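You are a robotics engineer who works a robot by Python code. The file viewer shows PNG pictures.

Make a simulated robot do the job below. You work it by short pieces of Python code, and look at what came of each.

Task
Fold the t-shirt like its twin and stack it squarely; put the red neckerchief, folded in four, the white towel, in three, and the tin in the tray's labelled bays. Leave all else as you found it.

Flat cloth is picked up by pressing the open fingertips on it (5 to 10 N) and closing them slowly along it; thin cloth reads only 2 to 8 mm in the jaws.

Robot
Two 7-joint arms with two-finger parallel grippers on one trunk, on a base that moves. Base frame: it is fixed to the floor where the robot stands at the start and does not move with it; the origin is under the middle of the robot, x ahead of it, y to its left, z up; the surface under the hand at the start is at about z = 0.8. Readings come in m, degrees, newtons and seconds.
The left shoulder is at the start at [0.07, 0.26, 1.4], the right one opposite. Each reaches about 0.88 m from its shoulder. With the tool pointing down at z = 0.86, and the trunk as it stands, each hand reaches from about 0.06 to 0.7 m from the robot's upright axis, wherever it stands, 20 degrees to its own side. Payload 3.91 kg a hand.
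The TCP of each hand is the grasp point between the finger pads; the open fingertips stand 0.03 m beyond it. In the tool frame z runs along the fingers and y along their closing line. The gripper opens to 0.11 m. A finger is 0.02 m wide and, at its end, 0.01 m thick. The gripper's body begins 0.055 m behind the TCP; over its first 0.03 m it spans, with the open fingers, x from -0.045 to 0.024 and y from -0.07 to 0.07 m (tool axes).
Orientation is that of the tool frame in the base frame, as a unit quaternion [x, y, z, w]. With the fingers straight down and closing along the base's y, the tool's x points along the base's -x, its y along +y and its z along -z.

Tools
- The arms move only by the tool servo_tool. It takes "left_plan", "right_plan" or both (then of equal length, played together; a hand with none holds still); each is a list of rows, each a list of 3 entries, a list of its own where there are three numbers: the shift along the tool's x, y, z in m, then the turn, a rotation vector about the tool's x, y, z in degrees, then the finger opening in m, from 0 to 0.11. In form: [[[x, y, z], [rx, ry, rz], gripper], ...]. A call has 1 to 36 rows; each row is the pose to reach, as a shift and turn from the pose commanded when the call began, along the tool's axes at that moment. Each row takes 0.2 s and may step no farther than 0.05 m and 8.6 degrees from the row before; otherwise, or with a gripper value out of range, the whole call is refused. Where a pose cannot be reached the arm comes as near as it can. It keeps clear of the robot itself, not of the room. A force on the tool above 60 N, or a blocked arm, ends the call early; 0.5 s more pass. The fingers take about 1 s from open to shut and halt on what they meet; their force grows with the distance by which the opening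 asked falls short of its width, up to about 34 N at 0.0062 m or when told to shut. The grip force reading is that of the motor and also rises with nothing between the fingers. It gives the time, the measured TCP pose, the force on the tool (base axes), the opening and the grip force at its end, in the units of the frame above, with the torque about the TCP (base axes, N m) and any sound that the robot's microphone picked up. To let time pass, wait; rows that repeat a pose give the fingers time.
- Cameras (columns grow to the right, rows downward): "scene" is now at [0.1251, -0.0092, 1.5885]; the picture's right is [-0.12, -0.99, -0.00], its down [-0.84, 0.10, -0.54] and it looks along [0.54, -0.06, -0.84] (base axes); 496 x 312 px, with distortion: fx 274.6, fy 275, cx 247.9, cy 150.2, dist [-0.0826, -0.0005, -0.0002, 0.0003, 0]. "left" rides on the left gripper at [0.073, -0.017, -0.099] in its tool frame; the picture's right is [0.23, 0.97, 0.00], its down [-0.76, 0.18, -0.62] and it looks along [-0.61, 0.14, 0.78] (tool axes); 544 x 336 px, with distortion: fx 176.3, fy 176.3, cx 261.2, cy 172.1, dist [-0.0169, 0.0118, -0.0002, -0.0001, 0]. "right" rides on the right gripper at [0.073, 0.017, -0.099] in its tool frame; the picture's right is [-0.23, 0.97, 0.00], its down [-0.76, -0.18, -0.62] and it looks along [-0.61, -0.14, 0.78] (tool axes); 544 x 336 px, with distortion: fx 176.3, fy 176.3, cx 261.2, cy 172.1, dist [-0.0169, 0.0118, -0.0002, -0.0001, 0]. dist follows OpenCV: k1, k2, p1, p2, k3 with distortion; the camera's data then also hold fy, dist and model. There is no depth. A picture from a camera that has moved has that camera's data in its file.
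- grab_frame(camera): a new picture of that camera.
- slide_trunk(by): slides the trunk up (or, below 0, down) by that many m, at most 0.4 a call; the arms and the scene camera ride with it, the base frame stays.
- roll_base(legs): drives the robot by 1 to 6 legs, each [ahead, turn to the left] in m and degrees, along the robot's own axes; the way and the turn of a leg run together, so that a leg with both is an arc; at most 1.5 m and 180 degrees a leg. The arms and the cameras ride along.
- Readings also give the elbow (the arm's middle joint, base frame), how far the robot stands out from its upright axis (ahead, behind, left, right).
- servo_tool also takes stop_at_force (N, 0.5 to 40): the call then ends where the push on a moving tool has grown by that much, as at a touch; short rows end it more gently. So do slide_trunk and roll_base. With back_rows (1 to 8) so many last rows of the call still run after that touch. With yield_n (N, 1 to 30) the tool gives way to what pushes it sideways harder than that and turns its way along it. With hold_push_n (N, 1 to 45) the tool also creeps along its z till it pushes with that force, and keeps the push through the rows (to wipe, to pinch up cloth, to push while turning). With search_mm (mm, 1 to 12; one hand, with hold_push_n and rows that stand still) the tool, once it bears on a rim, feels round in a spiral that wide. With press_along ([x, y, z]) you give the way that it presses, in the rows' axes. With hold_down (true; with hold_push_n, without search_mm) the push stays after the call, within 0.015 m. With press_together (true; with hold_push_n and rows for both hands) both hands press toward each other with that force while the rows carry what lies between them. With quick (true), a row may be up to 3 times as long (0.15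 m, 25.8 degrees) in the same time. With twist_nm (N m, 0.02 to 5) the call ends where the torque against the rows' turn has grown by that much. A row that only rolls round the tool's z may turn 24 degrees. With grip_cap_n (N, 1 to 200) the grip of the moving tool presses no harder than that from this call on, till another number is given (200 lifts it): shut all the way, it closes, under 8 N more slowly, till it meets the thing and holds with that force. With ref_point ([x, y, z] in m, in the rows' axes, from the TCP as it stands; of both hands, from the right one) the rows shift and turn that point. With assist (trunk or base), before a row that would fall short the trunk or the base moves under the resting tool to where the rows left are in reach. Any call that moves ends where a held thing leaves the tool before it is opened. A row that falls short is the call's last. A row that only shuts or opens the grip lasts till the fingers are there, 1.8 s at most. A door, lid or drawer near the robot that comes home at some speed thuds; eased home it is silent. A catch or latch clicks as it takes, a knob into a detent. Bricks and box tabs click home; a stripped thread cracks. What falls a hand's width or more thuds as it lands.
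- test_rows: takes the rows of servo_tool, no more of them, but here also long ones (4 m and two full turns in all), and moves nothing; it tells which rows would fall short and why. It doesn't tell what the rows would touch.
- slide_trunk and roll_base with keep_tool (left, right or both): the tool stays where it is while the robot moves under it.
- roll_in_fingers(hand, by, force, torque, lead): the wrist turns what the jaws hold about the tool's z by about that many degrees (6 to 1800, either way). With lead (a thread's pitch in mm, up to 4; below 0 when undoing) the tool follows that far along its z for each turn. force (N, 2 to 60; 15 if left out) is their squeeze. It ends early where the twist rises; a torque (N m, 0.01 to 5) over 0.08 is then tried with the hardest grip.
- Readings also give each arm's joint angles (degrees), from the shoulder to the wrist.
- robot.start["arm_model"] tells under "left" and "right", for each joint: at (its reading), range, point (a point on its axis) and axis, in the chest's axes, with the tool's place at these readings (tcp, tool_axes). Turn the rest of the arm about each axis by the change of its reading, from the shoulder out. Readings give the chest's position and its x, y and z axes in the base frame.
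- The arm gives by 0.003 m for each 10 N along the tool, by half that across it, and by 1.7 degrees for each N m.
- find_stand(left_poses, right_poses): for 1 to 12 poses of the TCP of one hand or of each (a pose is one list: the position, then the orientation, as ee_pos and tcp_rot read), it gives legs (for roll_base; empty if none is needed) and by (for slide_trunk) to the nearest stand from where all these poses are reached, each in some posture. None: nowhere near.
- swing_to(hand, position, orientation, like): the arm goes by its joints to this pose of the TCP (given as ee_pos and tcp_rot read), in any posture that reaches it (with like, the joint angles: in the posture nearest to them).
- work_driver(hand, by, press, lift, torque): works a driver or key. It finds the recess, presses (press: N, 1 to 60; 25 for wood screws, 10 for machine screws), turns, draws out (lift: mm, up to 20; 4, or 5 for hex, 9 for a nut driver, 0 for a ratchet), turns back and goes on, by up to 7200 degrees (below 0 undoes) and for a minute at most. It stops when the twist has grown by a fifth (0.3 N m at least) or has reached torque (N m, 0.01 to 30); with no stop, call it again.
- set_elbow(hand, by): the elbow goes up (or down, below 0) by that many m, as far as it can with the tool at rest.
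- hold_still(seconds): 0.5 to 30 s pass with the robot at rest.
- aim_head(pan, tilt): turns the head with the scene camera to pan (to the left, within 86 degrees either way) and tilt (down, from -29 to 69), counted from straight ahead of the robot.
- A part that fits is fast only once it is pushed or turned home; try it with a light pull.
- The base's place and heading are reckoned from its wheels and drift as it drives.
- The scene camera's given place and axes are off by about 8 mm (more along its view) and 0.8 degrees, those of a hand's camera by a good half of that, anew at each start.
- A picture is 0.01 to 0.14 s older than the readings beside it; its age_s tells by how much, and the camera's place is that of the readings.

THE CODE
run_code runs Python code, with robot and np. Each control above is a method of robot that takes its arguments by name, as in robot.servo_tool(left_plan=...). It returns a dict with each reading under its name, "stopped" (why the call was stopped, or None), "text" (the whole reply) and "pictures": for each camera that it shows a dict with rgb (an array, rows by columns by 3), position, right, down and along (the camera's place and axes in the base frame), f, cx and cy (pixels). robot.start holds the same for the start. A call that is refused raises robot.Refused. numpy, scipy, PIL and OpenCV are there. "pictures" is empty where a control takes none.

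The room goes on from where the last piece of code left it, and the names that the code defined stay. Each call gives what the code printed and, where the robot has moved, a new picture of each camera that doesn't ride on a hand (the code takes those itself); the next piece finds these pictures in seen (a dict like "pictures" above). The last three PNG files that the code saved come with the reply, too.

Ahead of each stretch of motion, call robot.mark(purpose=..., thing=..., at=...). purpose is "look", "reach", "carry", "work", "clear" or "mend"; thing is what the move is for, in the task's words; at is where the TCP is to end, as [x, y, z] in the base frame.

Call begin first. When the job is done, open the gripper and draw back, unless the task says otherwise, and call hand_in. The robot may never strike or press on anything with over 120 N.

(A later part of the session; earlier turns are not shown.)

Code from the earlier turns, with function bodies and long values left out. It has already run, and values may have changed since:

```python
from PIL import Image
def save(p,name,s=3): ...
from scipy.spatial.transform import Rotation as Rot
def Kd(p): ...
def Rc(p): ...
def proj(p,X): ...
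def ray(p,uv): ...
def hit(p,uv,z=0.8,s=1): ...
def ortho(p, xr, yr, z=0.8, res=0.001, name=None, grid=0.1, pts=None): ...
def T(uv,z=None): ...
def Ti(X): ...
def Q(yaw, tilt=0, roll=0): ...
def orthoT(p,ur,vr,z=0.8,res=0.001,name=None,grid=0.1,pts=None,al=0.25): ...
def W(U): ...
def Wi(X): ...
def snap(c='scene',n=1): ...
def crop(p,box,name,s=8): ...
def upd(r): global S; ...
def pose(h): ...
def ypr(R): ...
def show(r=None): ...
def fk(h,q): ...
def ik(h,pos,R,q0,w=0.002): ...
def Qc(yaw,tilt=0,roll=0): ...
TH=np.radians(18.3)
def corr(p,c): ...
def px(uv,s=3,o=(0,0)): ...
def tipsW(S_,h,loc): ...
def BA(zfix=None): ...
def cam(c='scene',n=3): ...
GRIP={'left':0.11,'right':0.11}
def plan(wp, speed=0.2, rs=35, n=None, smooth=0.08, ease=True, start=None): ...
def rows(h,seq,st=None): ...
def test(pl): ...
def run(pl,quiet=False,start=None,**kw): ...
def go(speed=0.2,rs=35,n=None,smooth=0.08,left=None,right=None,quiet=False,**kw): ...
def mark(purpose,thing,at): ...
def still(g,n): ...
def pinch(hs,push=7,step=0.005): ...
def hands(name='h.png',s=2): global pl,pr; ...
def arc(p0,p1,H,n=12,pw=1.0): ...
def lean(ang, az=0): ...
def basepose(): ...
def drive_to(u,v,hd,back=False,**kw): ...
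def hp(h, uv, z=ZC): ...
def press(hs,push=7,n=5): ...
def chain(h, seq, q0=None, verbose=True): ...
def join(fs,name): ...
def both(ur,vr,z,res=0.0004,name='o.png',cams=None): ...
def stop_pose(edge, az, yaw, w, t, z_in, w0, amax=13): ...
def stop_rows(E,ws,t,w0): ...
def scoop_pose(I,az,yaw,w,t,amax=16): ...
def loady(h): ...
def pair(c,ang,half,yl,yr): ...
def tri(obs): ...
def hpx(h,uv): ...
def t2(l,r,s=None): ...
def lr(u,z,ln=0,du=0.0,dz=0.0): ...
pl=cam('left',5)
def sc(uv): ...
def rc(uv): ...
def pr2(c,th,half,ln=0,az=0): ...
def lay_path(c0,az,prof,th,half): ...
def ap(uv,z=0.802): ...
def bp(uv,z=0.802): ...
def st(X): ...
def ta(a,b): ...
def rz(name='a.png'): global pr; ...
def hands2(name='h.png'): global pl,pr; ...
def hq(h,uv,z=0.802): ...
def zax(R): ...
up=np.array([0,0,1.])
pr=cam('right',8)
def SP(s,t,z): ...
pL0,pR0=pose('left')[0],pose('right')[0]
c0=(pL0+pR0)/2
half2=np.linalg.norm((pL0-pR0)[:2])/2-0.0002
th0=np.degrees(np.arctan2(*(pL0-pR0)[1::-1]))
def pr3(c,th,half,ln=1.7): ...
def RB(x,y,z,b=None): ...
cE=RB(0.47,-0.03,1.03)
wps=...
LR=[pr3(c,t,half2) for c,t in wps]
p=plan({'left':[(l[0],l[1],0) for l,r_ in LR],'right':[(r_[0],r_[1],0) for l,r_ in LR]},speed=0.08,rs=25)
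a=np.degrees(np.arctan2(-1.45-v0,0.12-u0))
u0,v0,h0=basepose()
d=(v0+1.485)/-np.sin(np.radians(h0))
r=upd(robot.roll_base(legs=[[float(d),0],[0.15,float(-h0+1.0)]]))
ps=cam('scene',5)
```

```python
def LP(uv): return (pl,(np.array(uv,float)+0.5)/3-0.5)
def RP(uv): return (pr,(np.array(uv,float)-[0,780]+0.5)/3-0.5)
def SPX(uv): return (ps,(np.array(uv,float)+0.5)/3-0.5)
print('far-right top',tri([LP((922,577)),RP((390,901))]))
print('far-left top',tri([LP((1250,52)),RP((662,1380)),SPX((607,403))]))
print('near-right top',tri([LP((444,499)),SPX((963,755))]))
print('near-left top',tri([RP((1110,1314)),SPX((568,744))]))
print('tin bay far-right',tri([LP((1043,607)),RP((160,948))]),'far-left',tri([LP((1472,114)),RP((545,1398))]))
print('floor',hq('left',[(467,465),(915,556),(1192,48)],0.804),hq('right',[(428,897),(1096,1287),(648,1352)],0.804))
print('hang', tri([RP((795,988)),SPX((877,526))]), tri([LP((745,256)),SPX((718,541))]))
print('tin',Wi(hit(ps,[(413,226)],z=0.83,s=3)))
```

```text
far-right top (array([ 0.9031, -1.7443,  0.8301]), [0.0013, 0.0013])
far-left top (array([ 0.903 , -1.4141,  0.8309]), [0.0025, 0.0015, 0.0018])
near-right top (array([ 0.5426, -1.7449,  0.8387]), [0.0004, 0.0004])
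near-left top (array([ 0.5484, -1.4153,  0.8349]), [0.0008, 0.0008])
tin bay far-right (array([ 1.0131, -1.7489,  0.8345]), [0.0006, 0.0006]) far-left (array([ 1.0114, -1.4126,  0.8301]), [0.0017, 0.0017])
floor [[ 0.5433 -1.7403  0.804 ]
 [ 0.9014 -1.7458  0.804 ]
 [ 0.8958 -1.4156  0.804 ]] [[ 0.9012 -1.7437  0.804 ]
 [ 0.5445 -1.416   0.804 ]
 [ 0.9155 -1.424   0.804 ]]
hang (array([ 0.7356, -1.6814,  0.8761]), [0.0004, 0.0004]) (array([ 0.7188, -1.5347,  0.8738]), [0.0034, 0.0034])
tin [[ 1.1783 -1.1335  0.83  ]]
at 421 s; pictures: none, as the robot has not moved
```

```python
ZF=0.804
def lp(u,h,ln,vc=-1.645,half=half2):
    out=[]
    for sg,yaw in ((1,-90),(-1,90)):
        R=lean(ln,0)*lean(1.7,90*-sg)*Q(yaw)
        out.append((np.array([u,vc+sg*(half-0.0009),ZF+h])-0.03*zax(R),R))
    return out
prof=[(0.88,0.195,14),(0.932,0.172,21),(0.928,0.137,25),(0.895,0.122,27),(0.85,0.10,30),(0.805,0.062,30),(0.776,0.026,30),(0.763,0.013,30)]
LR=[lp(*x) for x in prof]
p=plan({'left':[(l[0],l[1],0) for l,r_ in LR],'right':[(r_[0],r_[1],0) for l,r_ in LR]},speed=0.085,rs=25,smooth=0.1)
r=test(p)
if 'every row' in r['text']:
    mark('carry','red neckerchief',LR[-1][1][0])
    run(p); hands2(); ps=cam('scene',3); save(ps,'s.png',3)
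```

```text
test 29 every row is in reach
t 427.5 stopped None base [ 0.2708 -1.5721  1.3492] 0.8000000000000007
  left [ 0.7475 -1.5939  0.8433] ypr [-90.7   1.5  30.2] F [ 0.4 -0.1  0.5] w 0.0027 ff 13.4 elb [ 0.68  -1.389  1.208] q [70.2, -8.9, -122.7, 82.0, -56.8, -45.7, 90.2]
  right [ 0.7474 -1.6975  0.8432] ypr [ 90.9   1.4 -30.3] F [0.9 0.3 0.5] w 0.0027 ff 34.6 elb [ 0.689 -1.91   1.211] q [70.6, 17.0, -123.1, 101.6, -45.6, -55.1, 76.3]
   ["left joints allow a turn about the tool's z of: [170.0, -150.0]", "right joints allow a turn about the tool's z of: [150.0, -170.0]"]
at 428 s; pictures: scene, h.png, s.png
```

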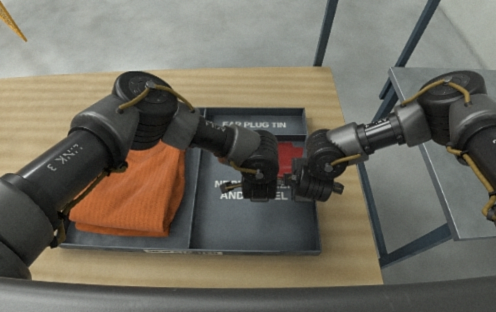

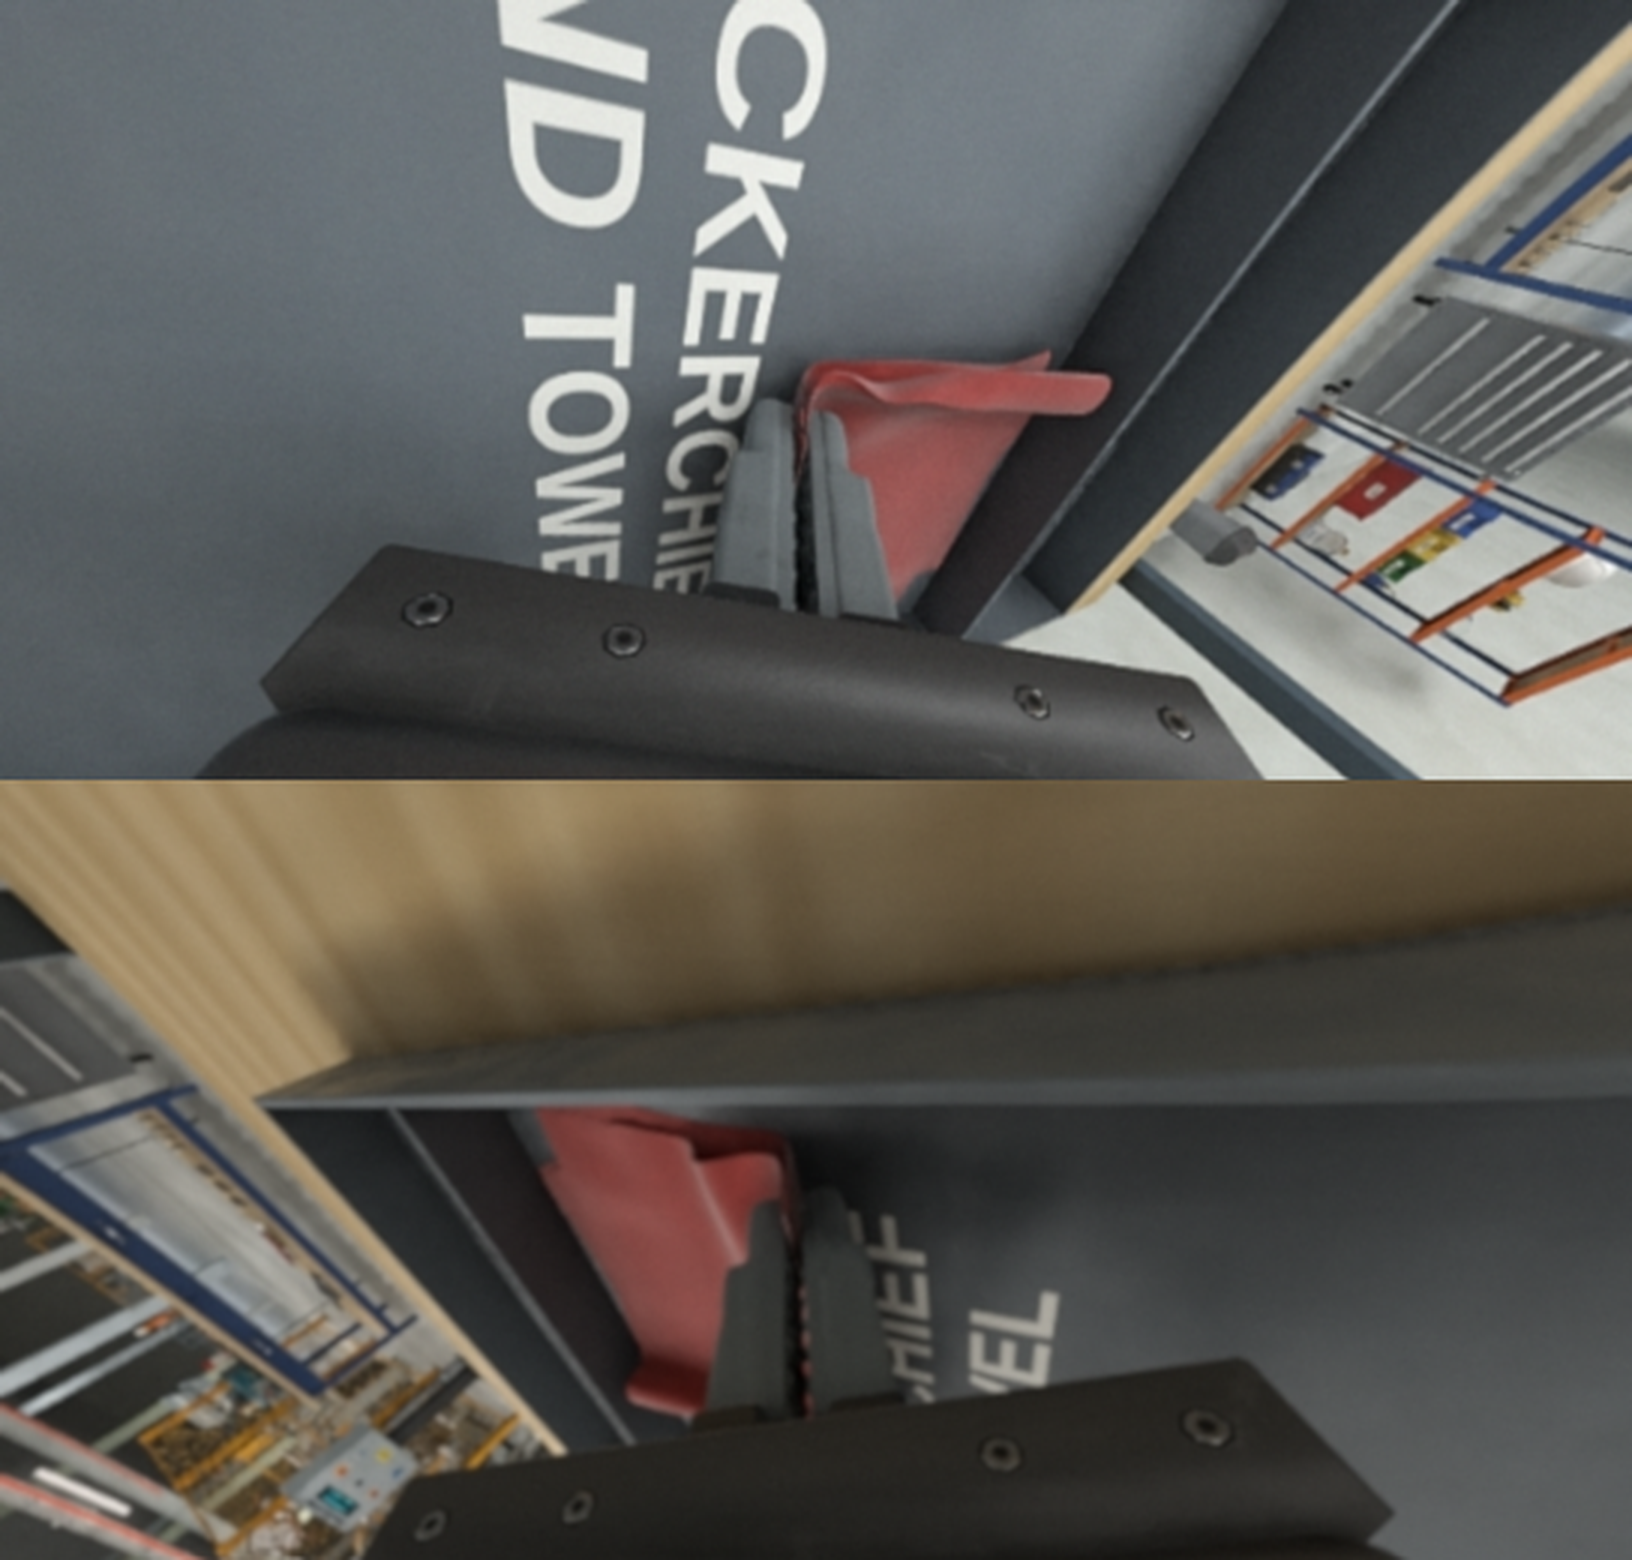

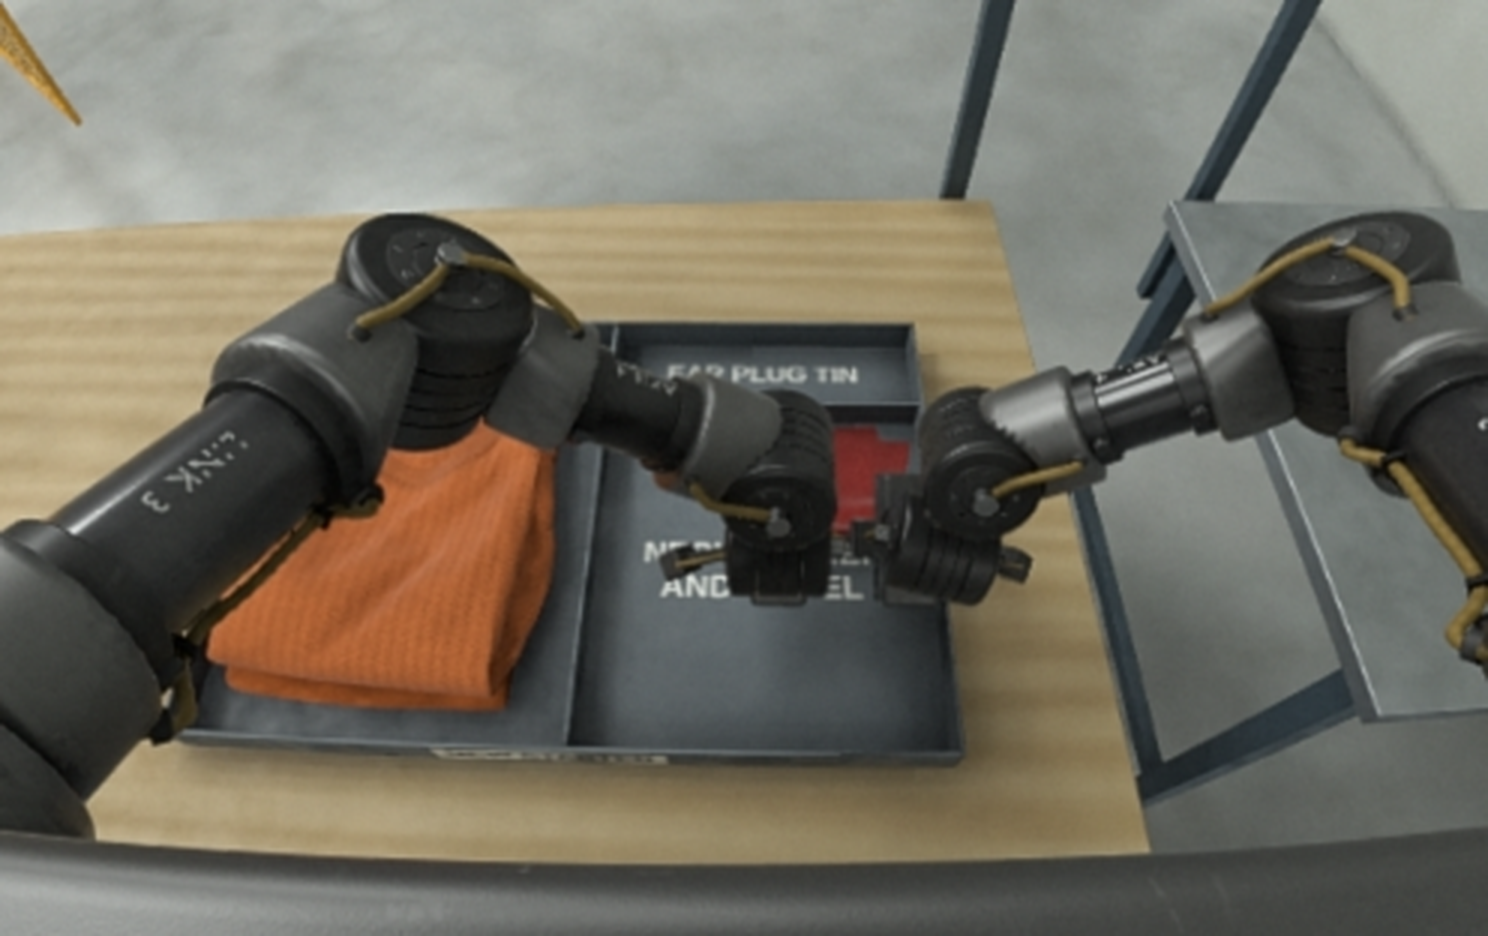

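```python
print(Wi(hit(ps,[(878,426),(878,442),(908,443)],z=0.806,s=3)))
prof=[(0.763,0.013,30,0.013),(0.762,0.013,30,0.013),(0.735,0.013,30,0.013),(0.712,0.015,30,0.013),(0.69,0.05,25,0.013),(0.66,0.16,15,0.013)]
LR=[lp(*x[:3]) for x in prof]
q={'left':[(LR[0][0][0],LR[0][0][1],0.013)]*3,'right':[(LR[0][1][0],LR[0][1][1],0.013)]*3}
GRIP['left']=GRIP['right']=0.013
p1=plan({'left':[(l[0],l[1],0.013) for l,r_ in LR[2:4]],'right':[(r_[0],r_[1],0.013) for l,r_ in LR[2:4]]},speed=0.05,smooth=0.05)
LE,RE=lp(0.64,0.20,12,vc=-1.62,half=0.10)
p2=plan({'left':[(LR[4][0][0],LR[4][0][1],0.013),(LE[0],LE[1],0.013)],'right':[(LR[4][1][0],LR[4][1][1],0.013),(RE[0],RE[1],0.013)]},speed=0.18,start={'left':LR[3][0],'right':LR[3][1]})
p={h:q[h]+p1[h]+p2[h] for h in q}
r=test(p)
if 'every row' in r['text']:
    mark('clear','red neckerchief',RE[0])
    run(p); hands2(); ps=cam('scene',3); save(ps,'s.png',3)
```

```text
[[ 0.8923 -1.7027  0.806 ]
 [ 0.8718 -1.7012  0.806 ]
 [ 0.8708 -1.7331  0.806 ]]
test 19 left hand would fall short: row 15, 16, 17, 18, 19 (row 15: the arm would meet the robot's body; short by 0.01 m and 1.0 degrees; another posture of the arm reaches the last pose; with assist the robot looks for a place from which the rows are in reach)
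at 428 s; pictures: scene
```

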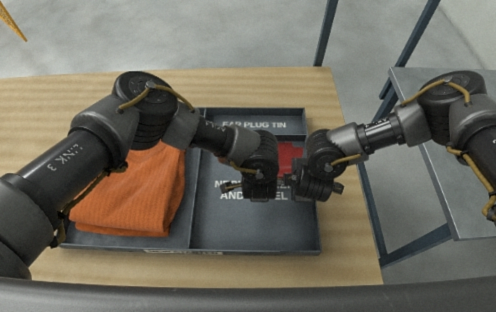

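```python
L4,R4=lp(0.708,0.05,22,half=0.056)
LE=(RB(0.45,0.17,1.04),Q(-90)); RE=(RB(0.45,-0.24,1.04),Q(90))
p2=plan({'left':[(L4[0],L4[1],0.013),(LE[0],LE[1],0.03)],'right':[(R4[0],R4[1],0.013),(RE[0],RE[1],0.03)]},speed=0.2,start={'left':LR[3][0],'right':LR[3][1]})
p={h:q[h]+p1[h]+p2[h] for h in q}
r=test(p)
if 'every row' in r['text']:
    mark('clear','red neckerchief',RE[0])
    run(p); hands2(); ps=cam('scene',5); save(ps,'s.png',3)
    orthoT(ps,(0.65,0.95),(-1.8,-1.5),z=0.806,res=0.0004,name='o.png',grid=0.05)
```

```text
test 21 every row is in reach
t 432.4 stopped None base [ 0.2711 -1.5722  1.348 ] 0.8000000000000007
  left [ 0.7195 -1.3958  1.0405] ypr [-90.3  -0.1  -0.3] F [ 0.1 -0.   0.3] w 0.0309 ff 0.0 elb [ 0.69  -1.176  1.387] q [98.0, 24.0, -111.6, 115.9, -70.4, -0.9, 89.1]
  right [ 0.7251 -1.8069  1.0403] ypr [90.3  0.4  0.4] F [0.4 0.4 0. ] w 0.0302 ff 0.1 elb [ 0.671 -2.021  1.388] q [99.2, 35.3, -113.8, 118.5, -69.9, -1.6, 81.9]
   ["left joints allow a turn about the tool's z of: [260.0, -80.0]", "right joints allow a turn about the tool's z of: [90.0, -260.0]"]
at 432 s; pictures: scene, h.png, s.png, o.png
```

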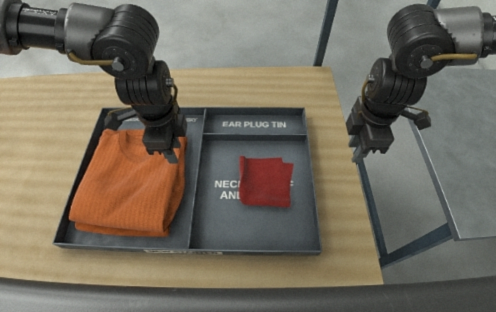

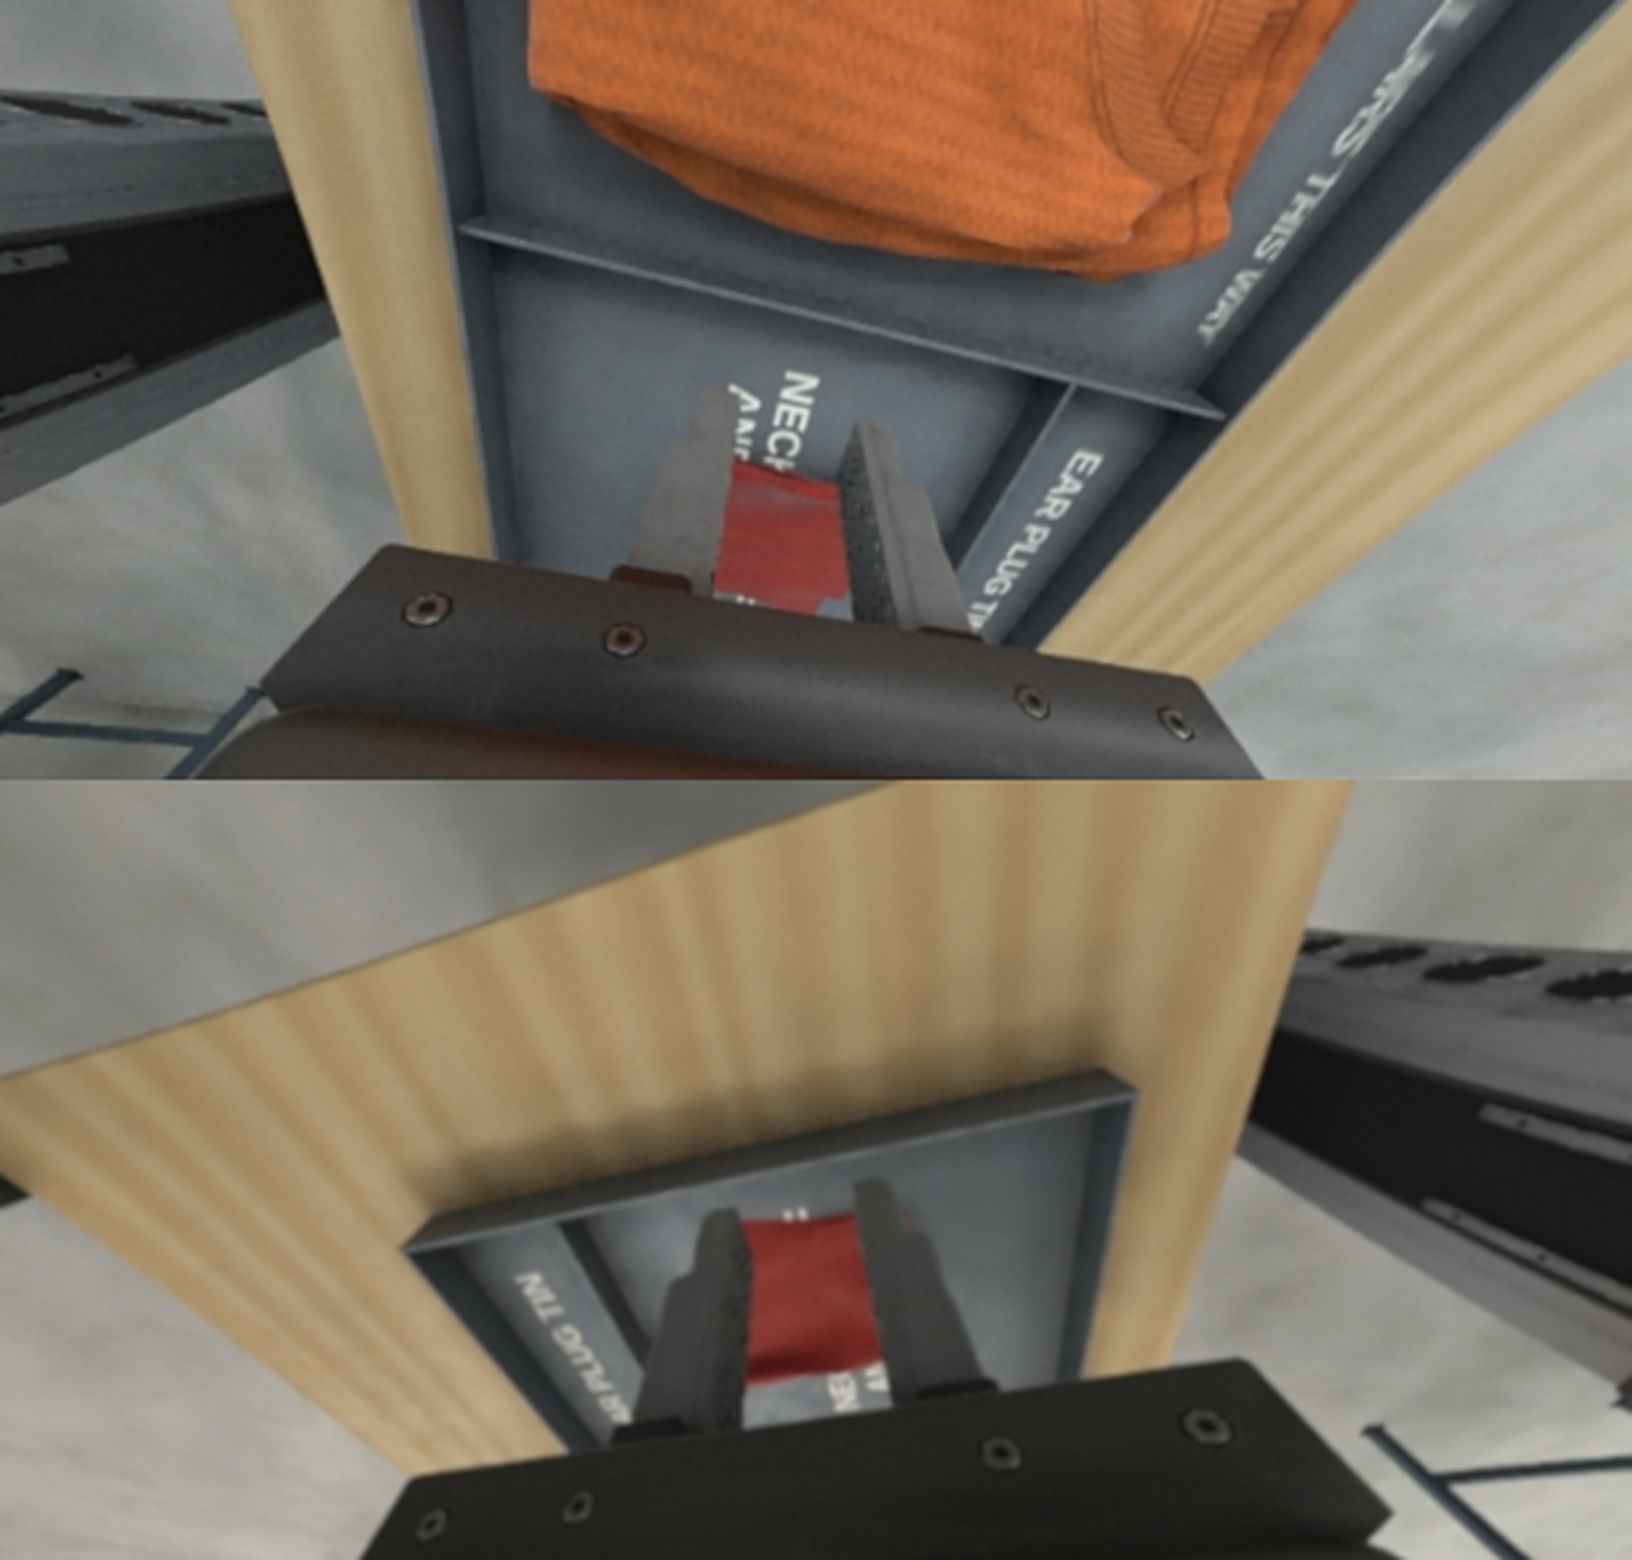

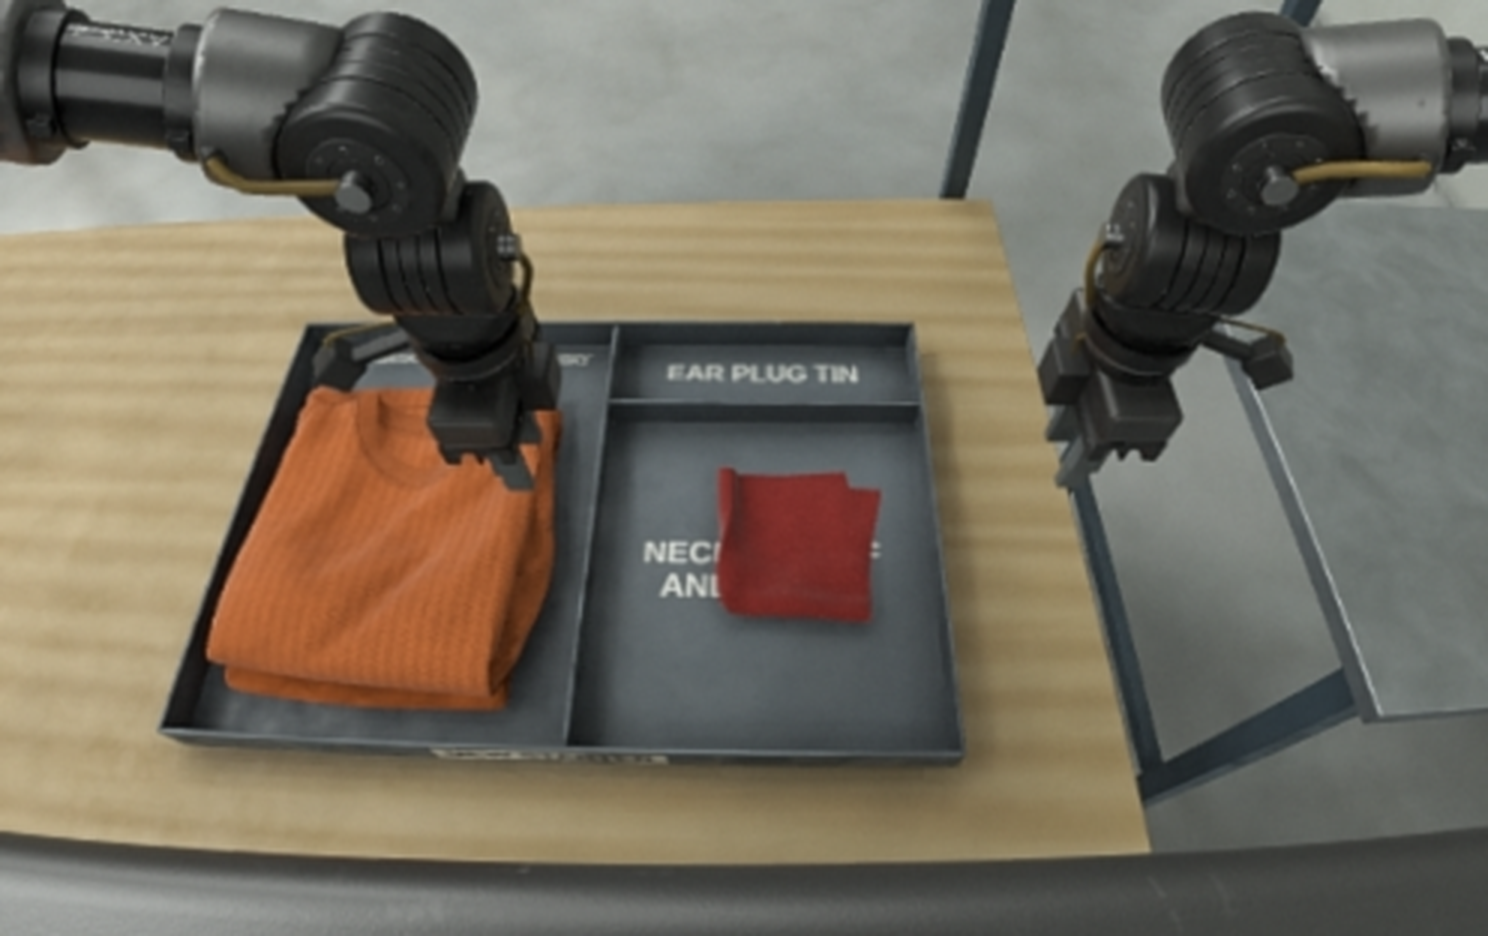

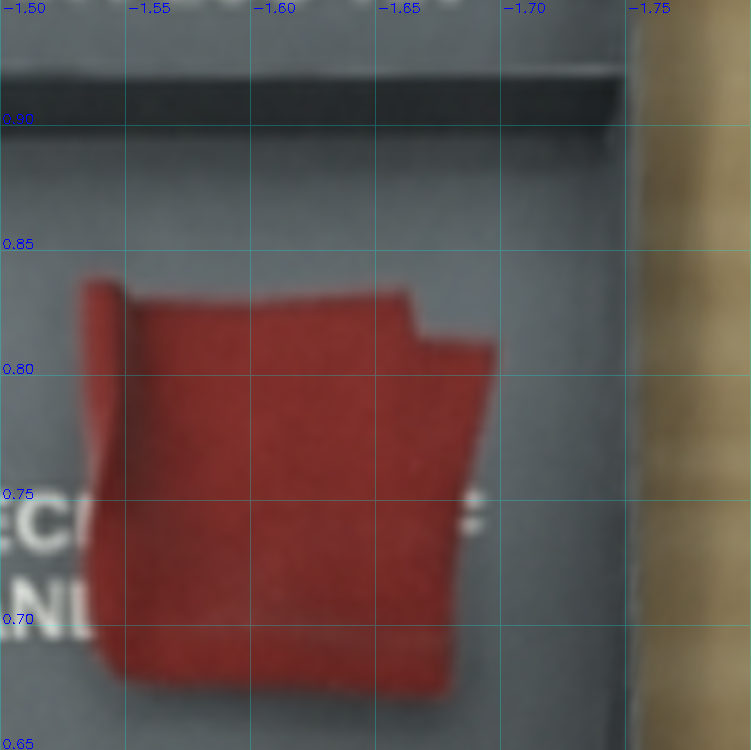

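```python
ps=cam('scene',12)
im=ps['rgb'][145:220,228:308].astype(float); im=(np.clip((im-10)/140,0,1)**0.8*255).astype(np.uint8)
Image.fromarray(im).resize((80*14,75*14),Image.BICUBIC).save('b.png')
g=ps['rgb'][145:220,228:308,0].astype(float); g=np.clip((g-85)/60,0,1)*255
Image.fromarray(g.astype(np.uint8)).resize((80*14,75*14),Image.BICUBIC).save('a.png')
```

```text
at 432 s; pictures: b.png, a.png
```

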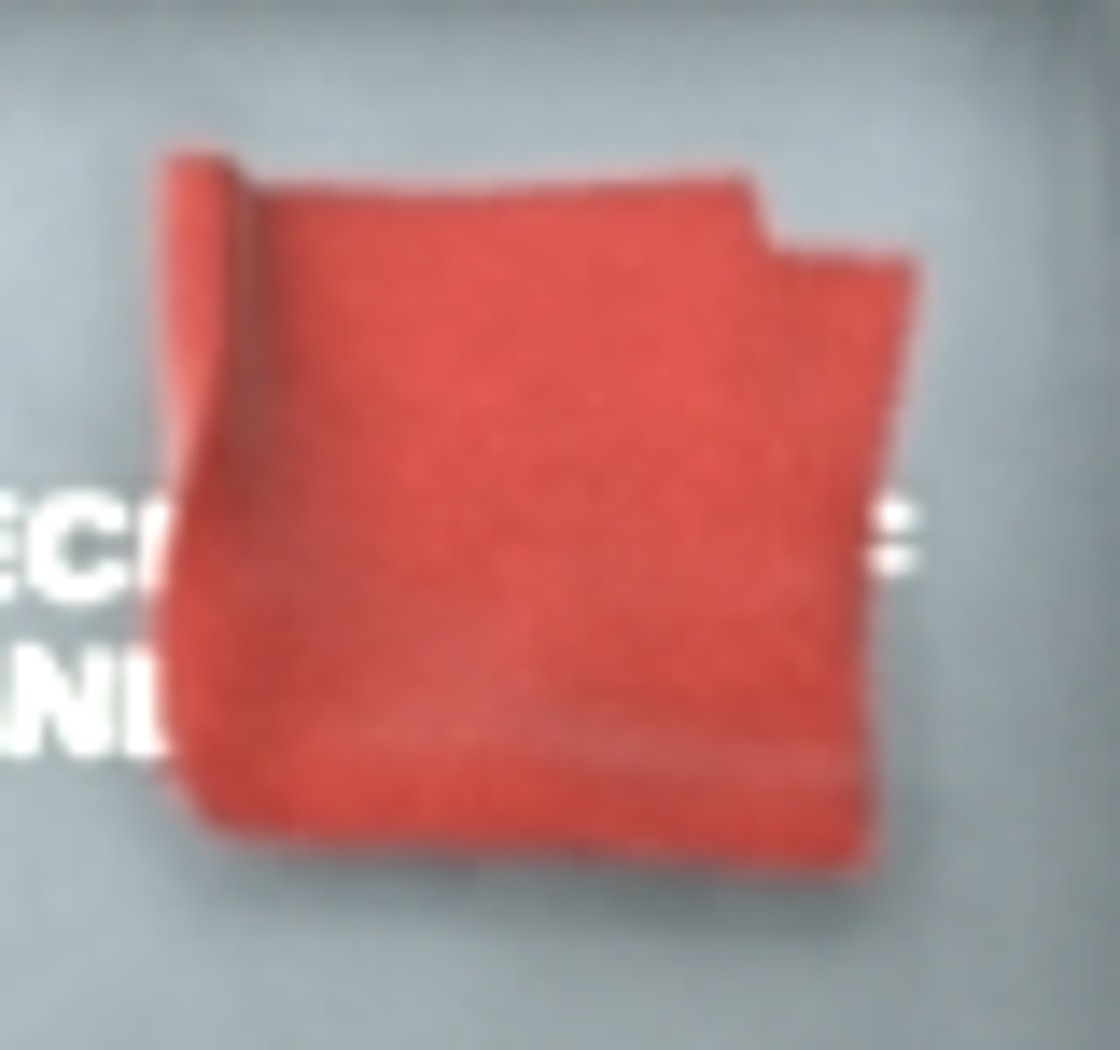

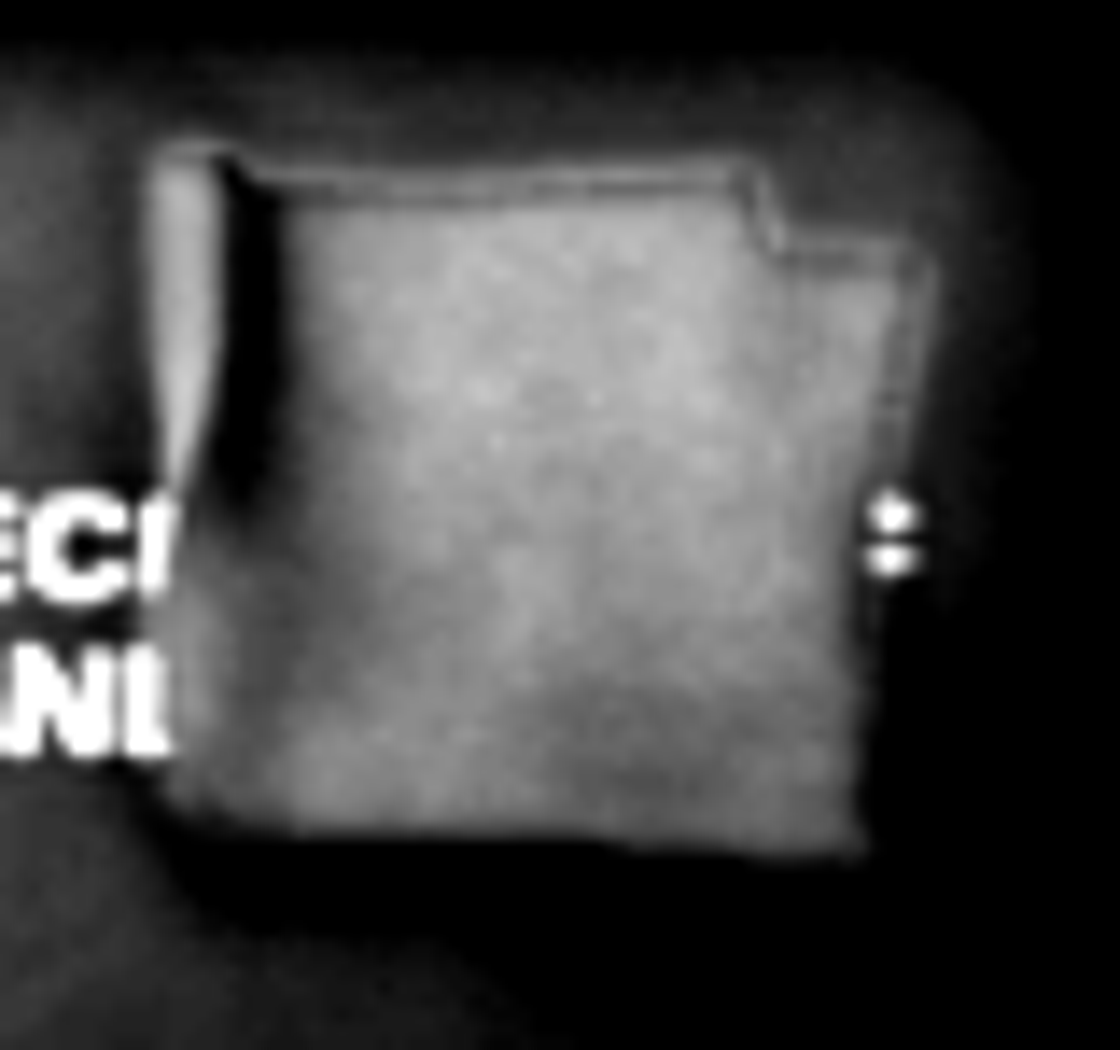

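```python
LN=32
RLv=lean(LN,-90)*Q(-90); RRv=lean(LN,90)*Q(90)
def xax(R): return Rot.from_euler('z',-TH).apply(R.apply([1,0,0]))
def heel(P,R): return np.array(P)-0.03*zax(R)-0.01*xax(R)
print(zax(RLv),xax(RLv),zax(RRv),xax(RRv))
HL=np.array([0.835,-1.646,0.805]); HR=np.array([0.799,-1.690,0.805])
p=plan({'left':[(heel(HL+[-0.02,0.05,0.09],RLv),lean(20,-90)*Q(-90),0),(heel(HL+up*0.022,RLv),RLv,0)],'right':[(heel(HR+[-0.02,-0.02,0.09],RRv),lean(20,90)*Q(90),0),(heel(HR+up*0.022,RRv),RRv,0)]},speed=0.18)
r=test(p)
if 'every row' in r['text']:
    mark('mend','red neckerchief',heel(HR,RRv))
    run(p); hands2()
```

```text
[ 0.     -0.5299 -0.848 ] [ 0.      0.848  -0.5299] [-0.      0.5299 -0.848 ] [-0.     -0.848  -0.5299]
test 12 every row is in reach
t 435.3 stopped None base [ 0.271  -1.5715  1.3489] 0.8000000000000007
  left [ 0.8363 -1.6375  0.8585] ypr [-90.   31.9   0.4] F [ 0.4 -0.1  0.3] w 0.0 ff 27.0 elb [ 0.684 -1.351  1.202] q [68.6, -2.6, -110.8, 50.5, -34.9, 13.2, 57.1]
  right [ 0.8002 -1.6981  0.8563] ypr [89.6 31.6 -0.3] F [0.5 0.3 0.2] w 0.0 ff 24.3 elb [ 0.666 -1.983  1.216] q [69.1, 29.0, -109.7, 79.7, -32.8, 7.3, 50.3]
   ["left joints allow a turn about the tool's z of: [260.0, -190.0]", "right joints allow a turn about the tool's z of: [140.0, -240.0]"]
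at 435 s; pictures: scene, h.png
```

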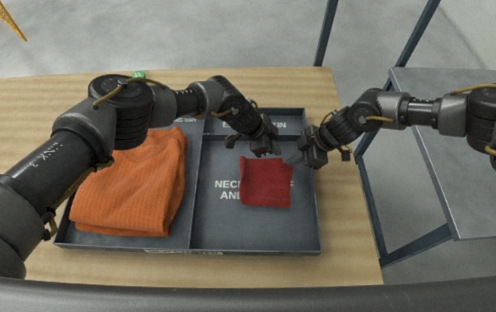

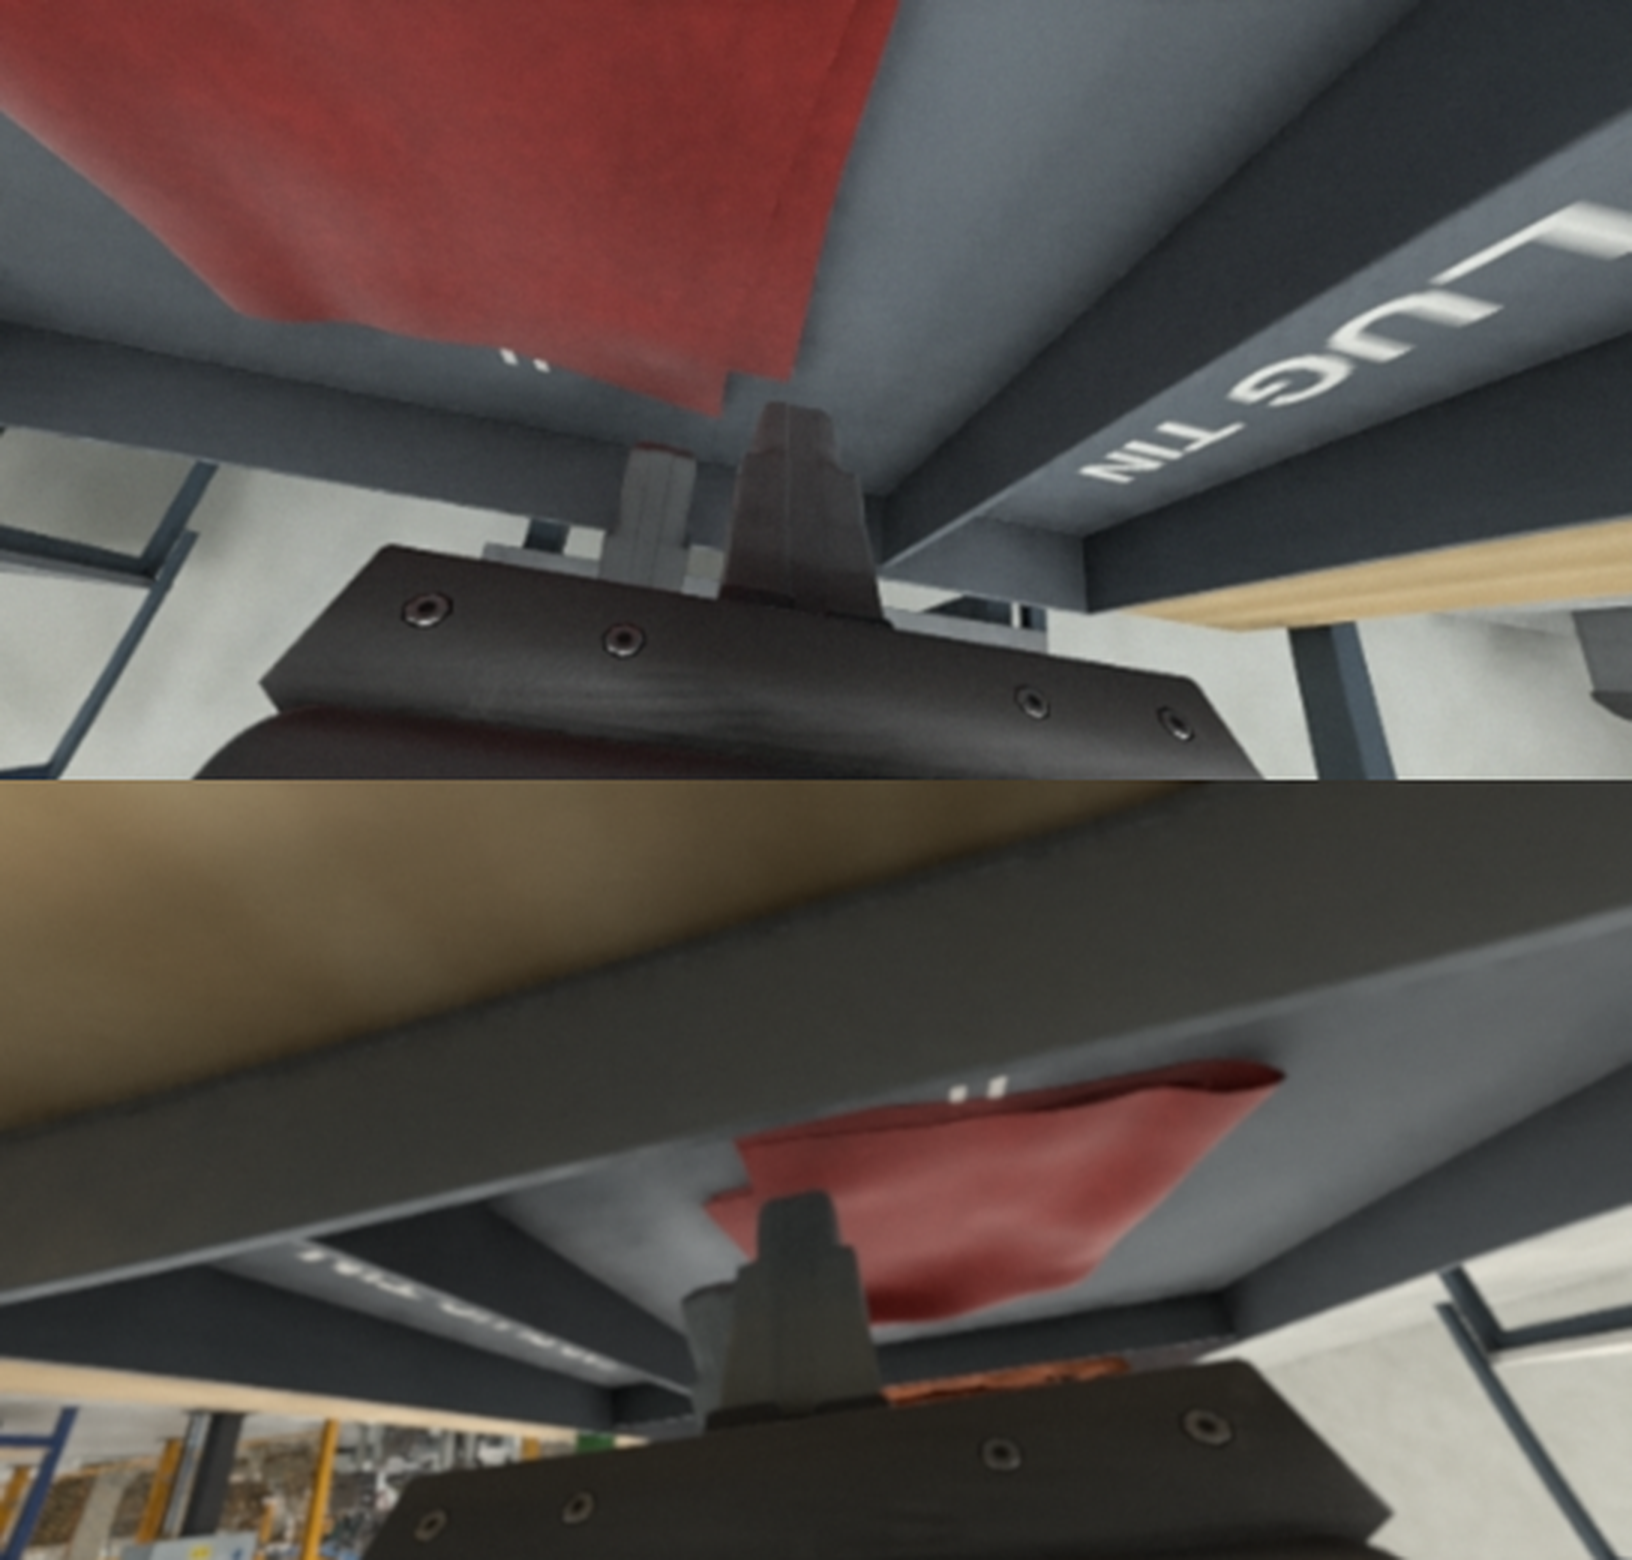

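```python
pl=cam('left',8); pr=cam('right',8)
print('inner corner',tri([LP((793,382)),RP((704,1199))]))
print('notch',tri([LP((727,371)),RP((750,1187))]))
print('L',hq('left',[(793,382),(727,371),(720,417),(860,0),(785,190),(897,0),(560,360),(330,320)],0.805))
print('R',hq('right',[(704,1199),(750,1187),(737,1143),(830,1115),(830,1135),(950,1103),(950,1118),(1100,1073),(1100,1097),(1283,1075)],0.805))
a=orthoT(pl,(0.66,0.86),(-1.72,-1.52),z=0.805,res=0.00025,grid=0.02,name='/tmp/t0.bmp',al=0.15); b=orthoT(pr,(0.66,0.86),(-1.72,-1.52),z=0.805,res=0.00025,grid=0.02,name='/tmp/t1.bmp',al=0.15)
im=np.concatenate([np.array(Image.open('/tmp/t0.bmp')),np.array(Image.open('/tmp/t1.bmp'))],1).astype(float)
Image.fromarray((np.clip(im/170,0,1)*255).astype(np.uint8)).save('o.png')
```

```text
inner corner (array([ 0.8356, -1.6669,  0.8047]), [0.0009, 0.0009])
notch (array([ 0.8167, -1.6693,  0.8051]), [0.0016, 0.0016])
L [[ 0.8364 -1.6669  0.805 ]
 [ 0.8152 -1.6689  0.805 ]
 [ 0.8154 -1.6985  0.805 ]
 [ 0.8253 -1.5695  0.805 ]
 [ 0.8206 -1.6023  0.805 ]
 [ 0.8305 -1.5681  0.805 ]
 [ 0.7608 -1.6832  0.805 ]
 [ 0.6886 -1.6886  0.805 ]]
R [[ 0.8344 -1.6678  0.805 ]
 [ 0.8184 -1.669   0.805 ]
 [ 0.8158 -1.6923  0.805 ]
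 [ 0.7889 -1.695   0.805 ]
 [ 0.79   -1.6865  0.805 ]
 [ 0.7568 -1.6887  0.805 ]
 [ 0.7562 -1.6821  0.805 ]
 [ 0.718  -1.6872  0.805 ]
 [ 0.7145 -1.6765  0.805 ]
 [ 0.6634 -1.6678  0.805 ]]
at 435 s; pictures: o.png
```

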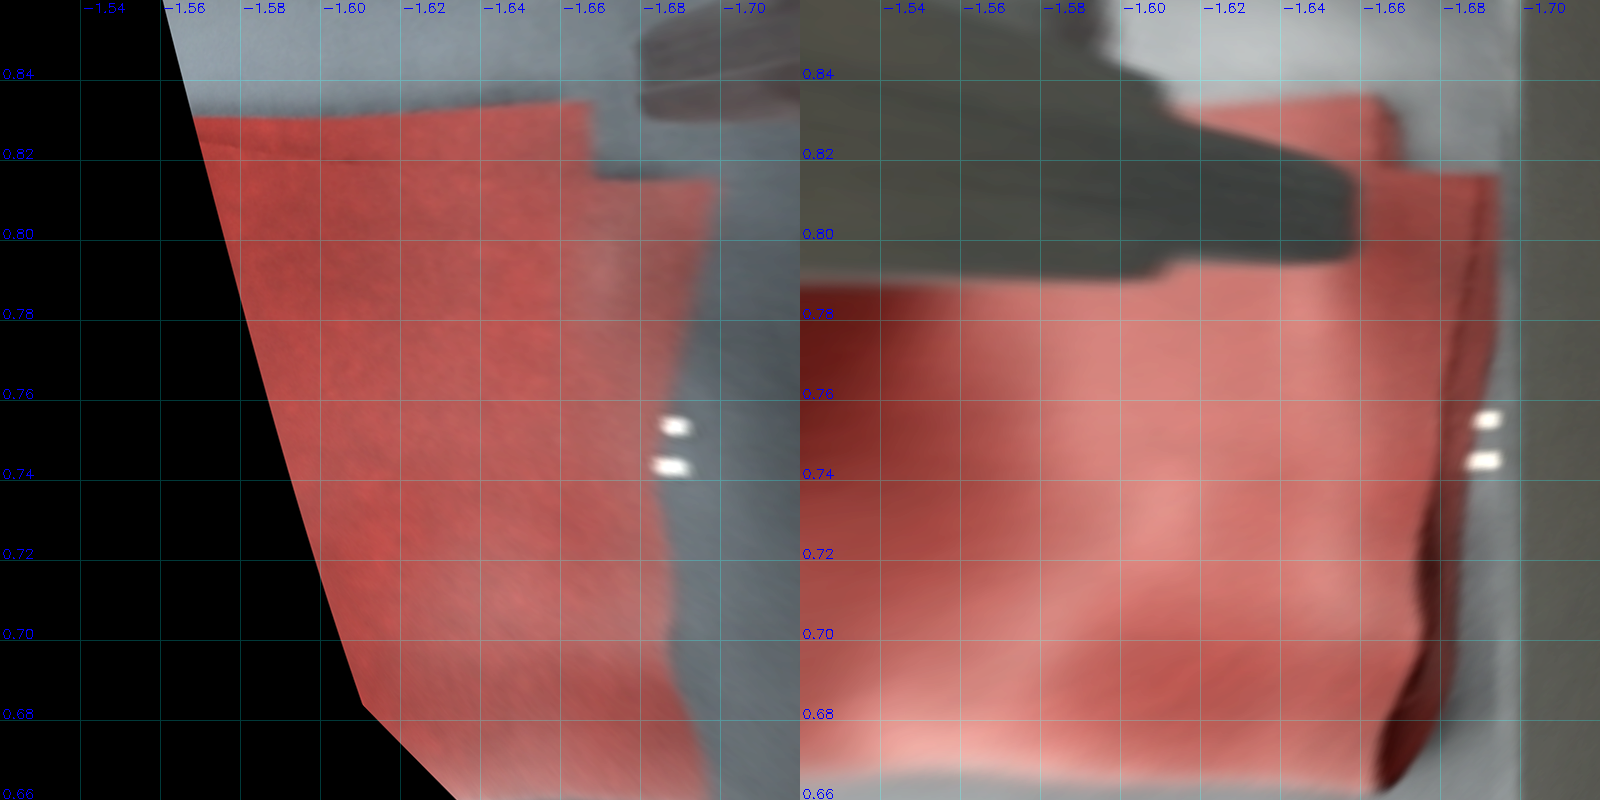

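```python
HL=np.array([0.8365,-1.650,0.8065]); HR=np.array([0.803,-1.686,0.8065])
p=plan({'left':[(heel(HL,RLv),RLv,0)],'right':[(heel(HR,RRv),RRv,0)]},speed=0.05)
RR2=Rot.from_euler('z',7,degrees=True)*RRv
HL2=HL+[0.046,-0.046,0]; HR2=HR+[0.056,-0.028,0]
st0={'left':(heel(HL,RLv),RLv),'right':(heel(HR,RRv),RRv)}
p2=plan({'left':[(heel(HL2,RLv),RLv,0)],'right':[(heel(HR2,RR2),RR2,0)]},speed=0.035,start=st0)
r=test({h:p[h]+p2[h] for h in p})
pa=[float(np.sin(np.radians(LN))),0.0,float(np.cos(np.radians(LN)))]
if 'every row' in r['text']:
    run(p)
    r=upd(robot.servo_tool(left_plan=still(0,5),right_plan=still(0,5),hold_push_n=3,press_along=pa)); show()
    for h in ('left','right'):
        P_,R_=pose(h); print(h,'heel',P_+0.03*zax(R_)+0.01*xax(R_))
    hands2()
```

```text
test 17 left hand would fall short: row 14, 15, 16, 17 (row 14: joint 3 at its end (1 is at the shoulder); short by 0.006 m and 0.0 degrees; the last pose is in reach with the trunk moved by -0.05 m; with assist the robot looks for a place from which the rows are in reach)
at 435 s; pictures: scene
```

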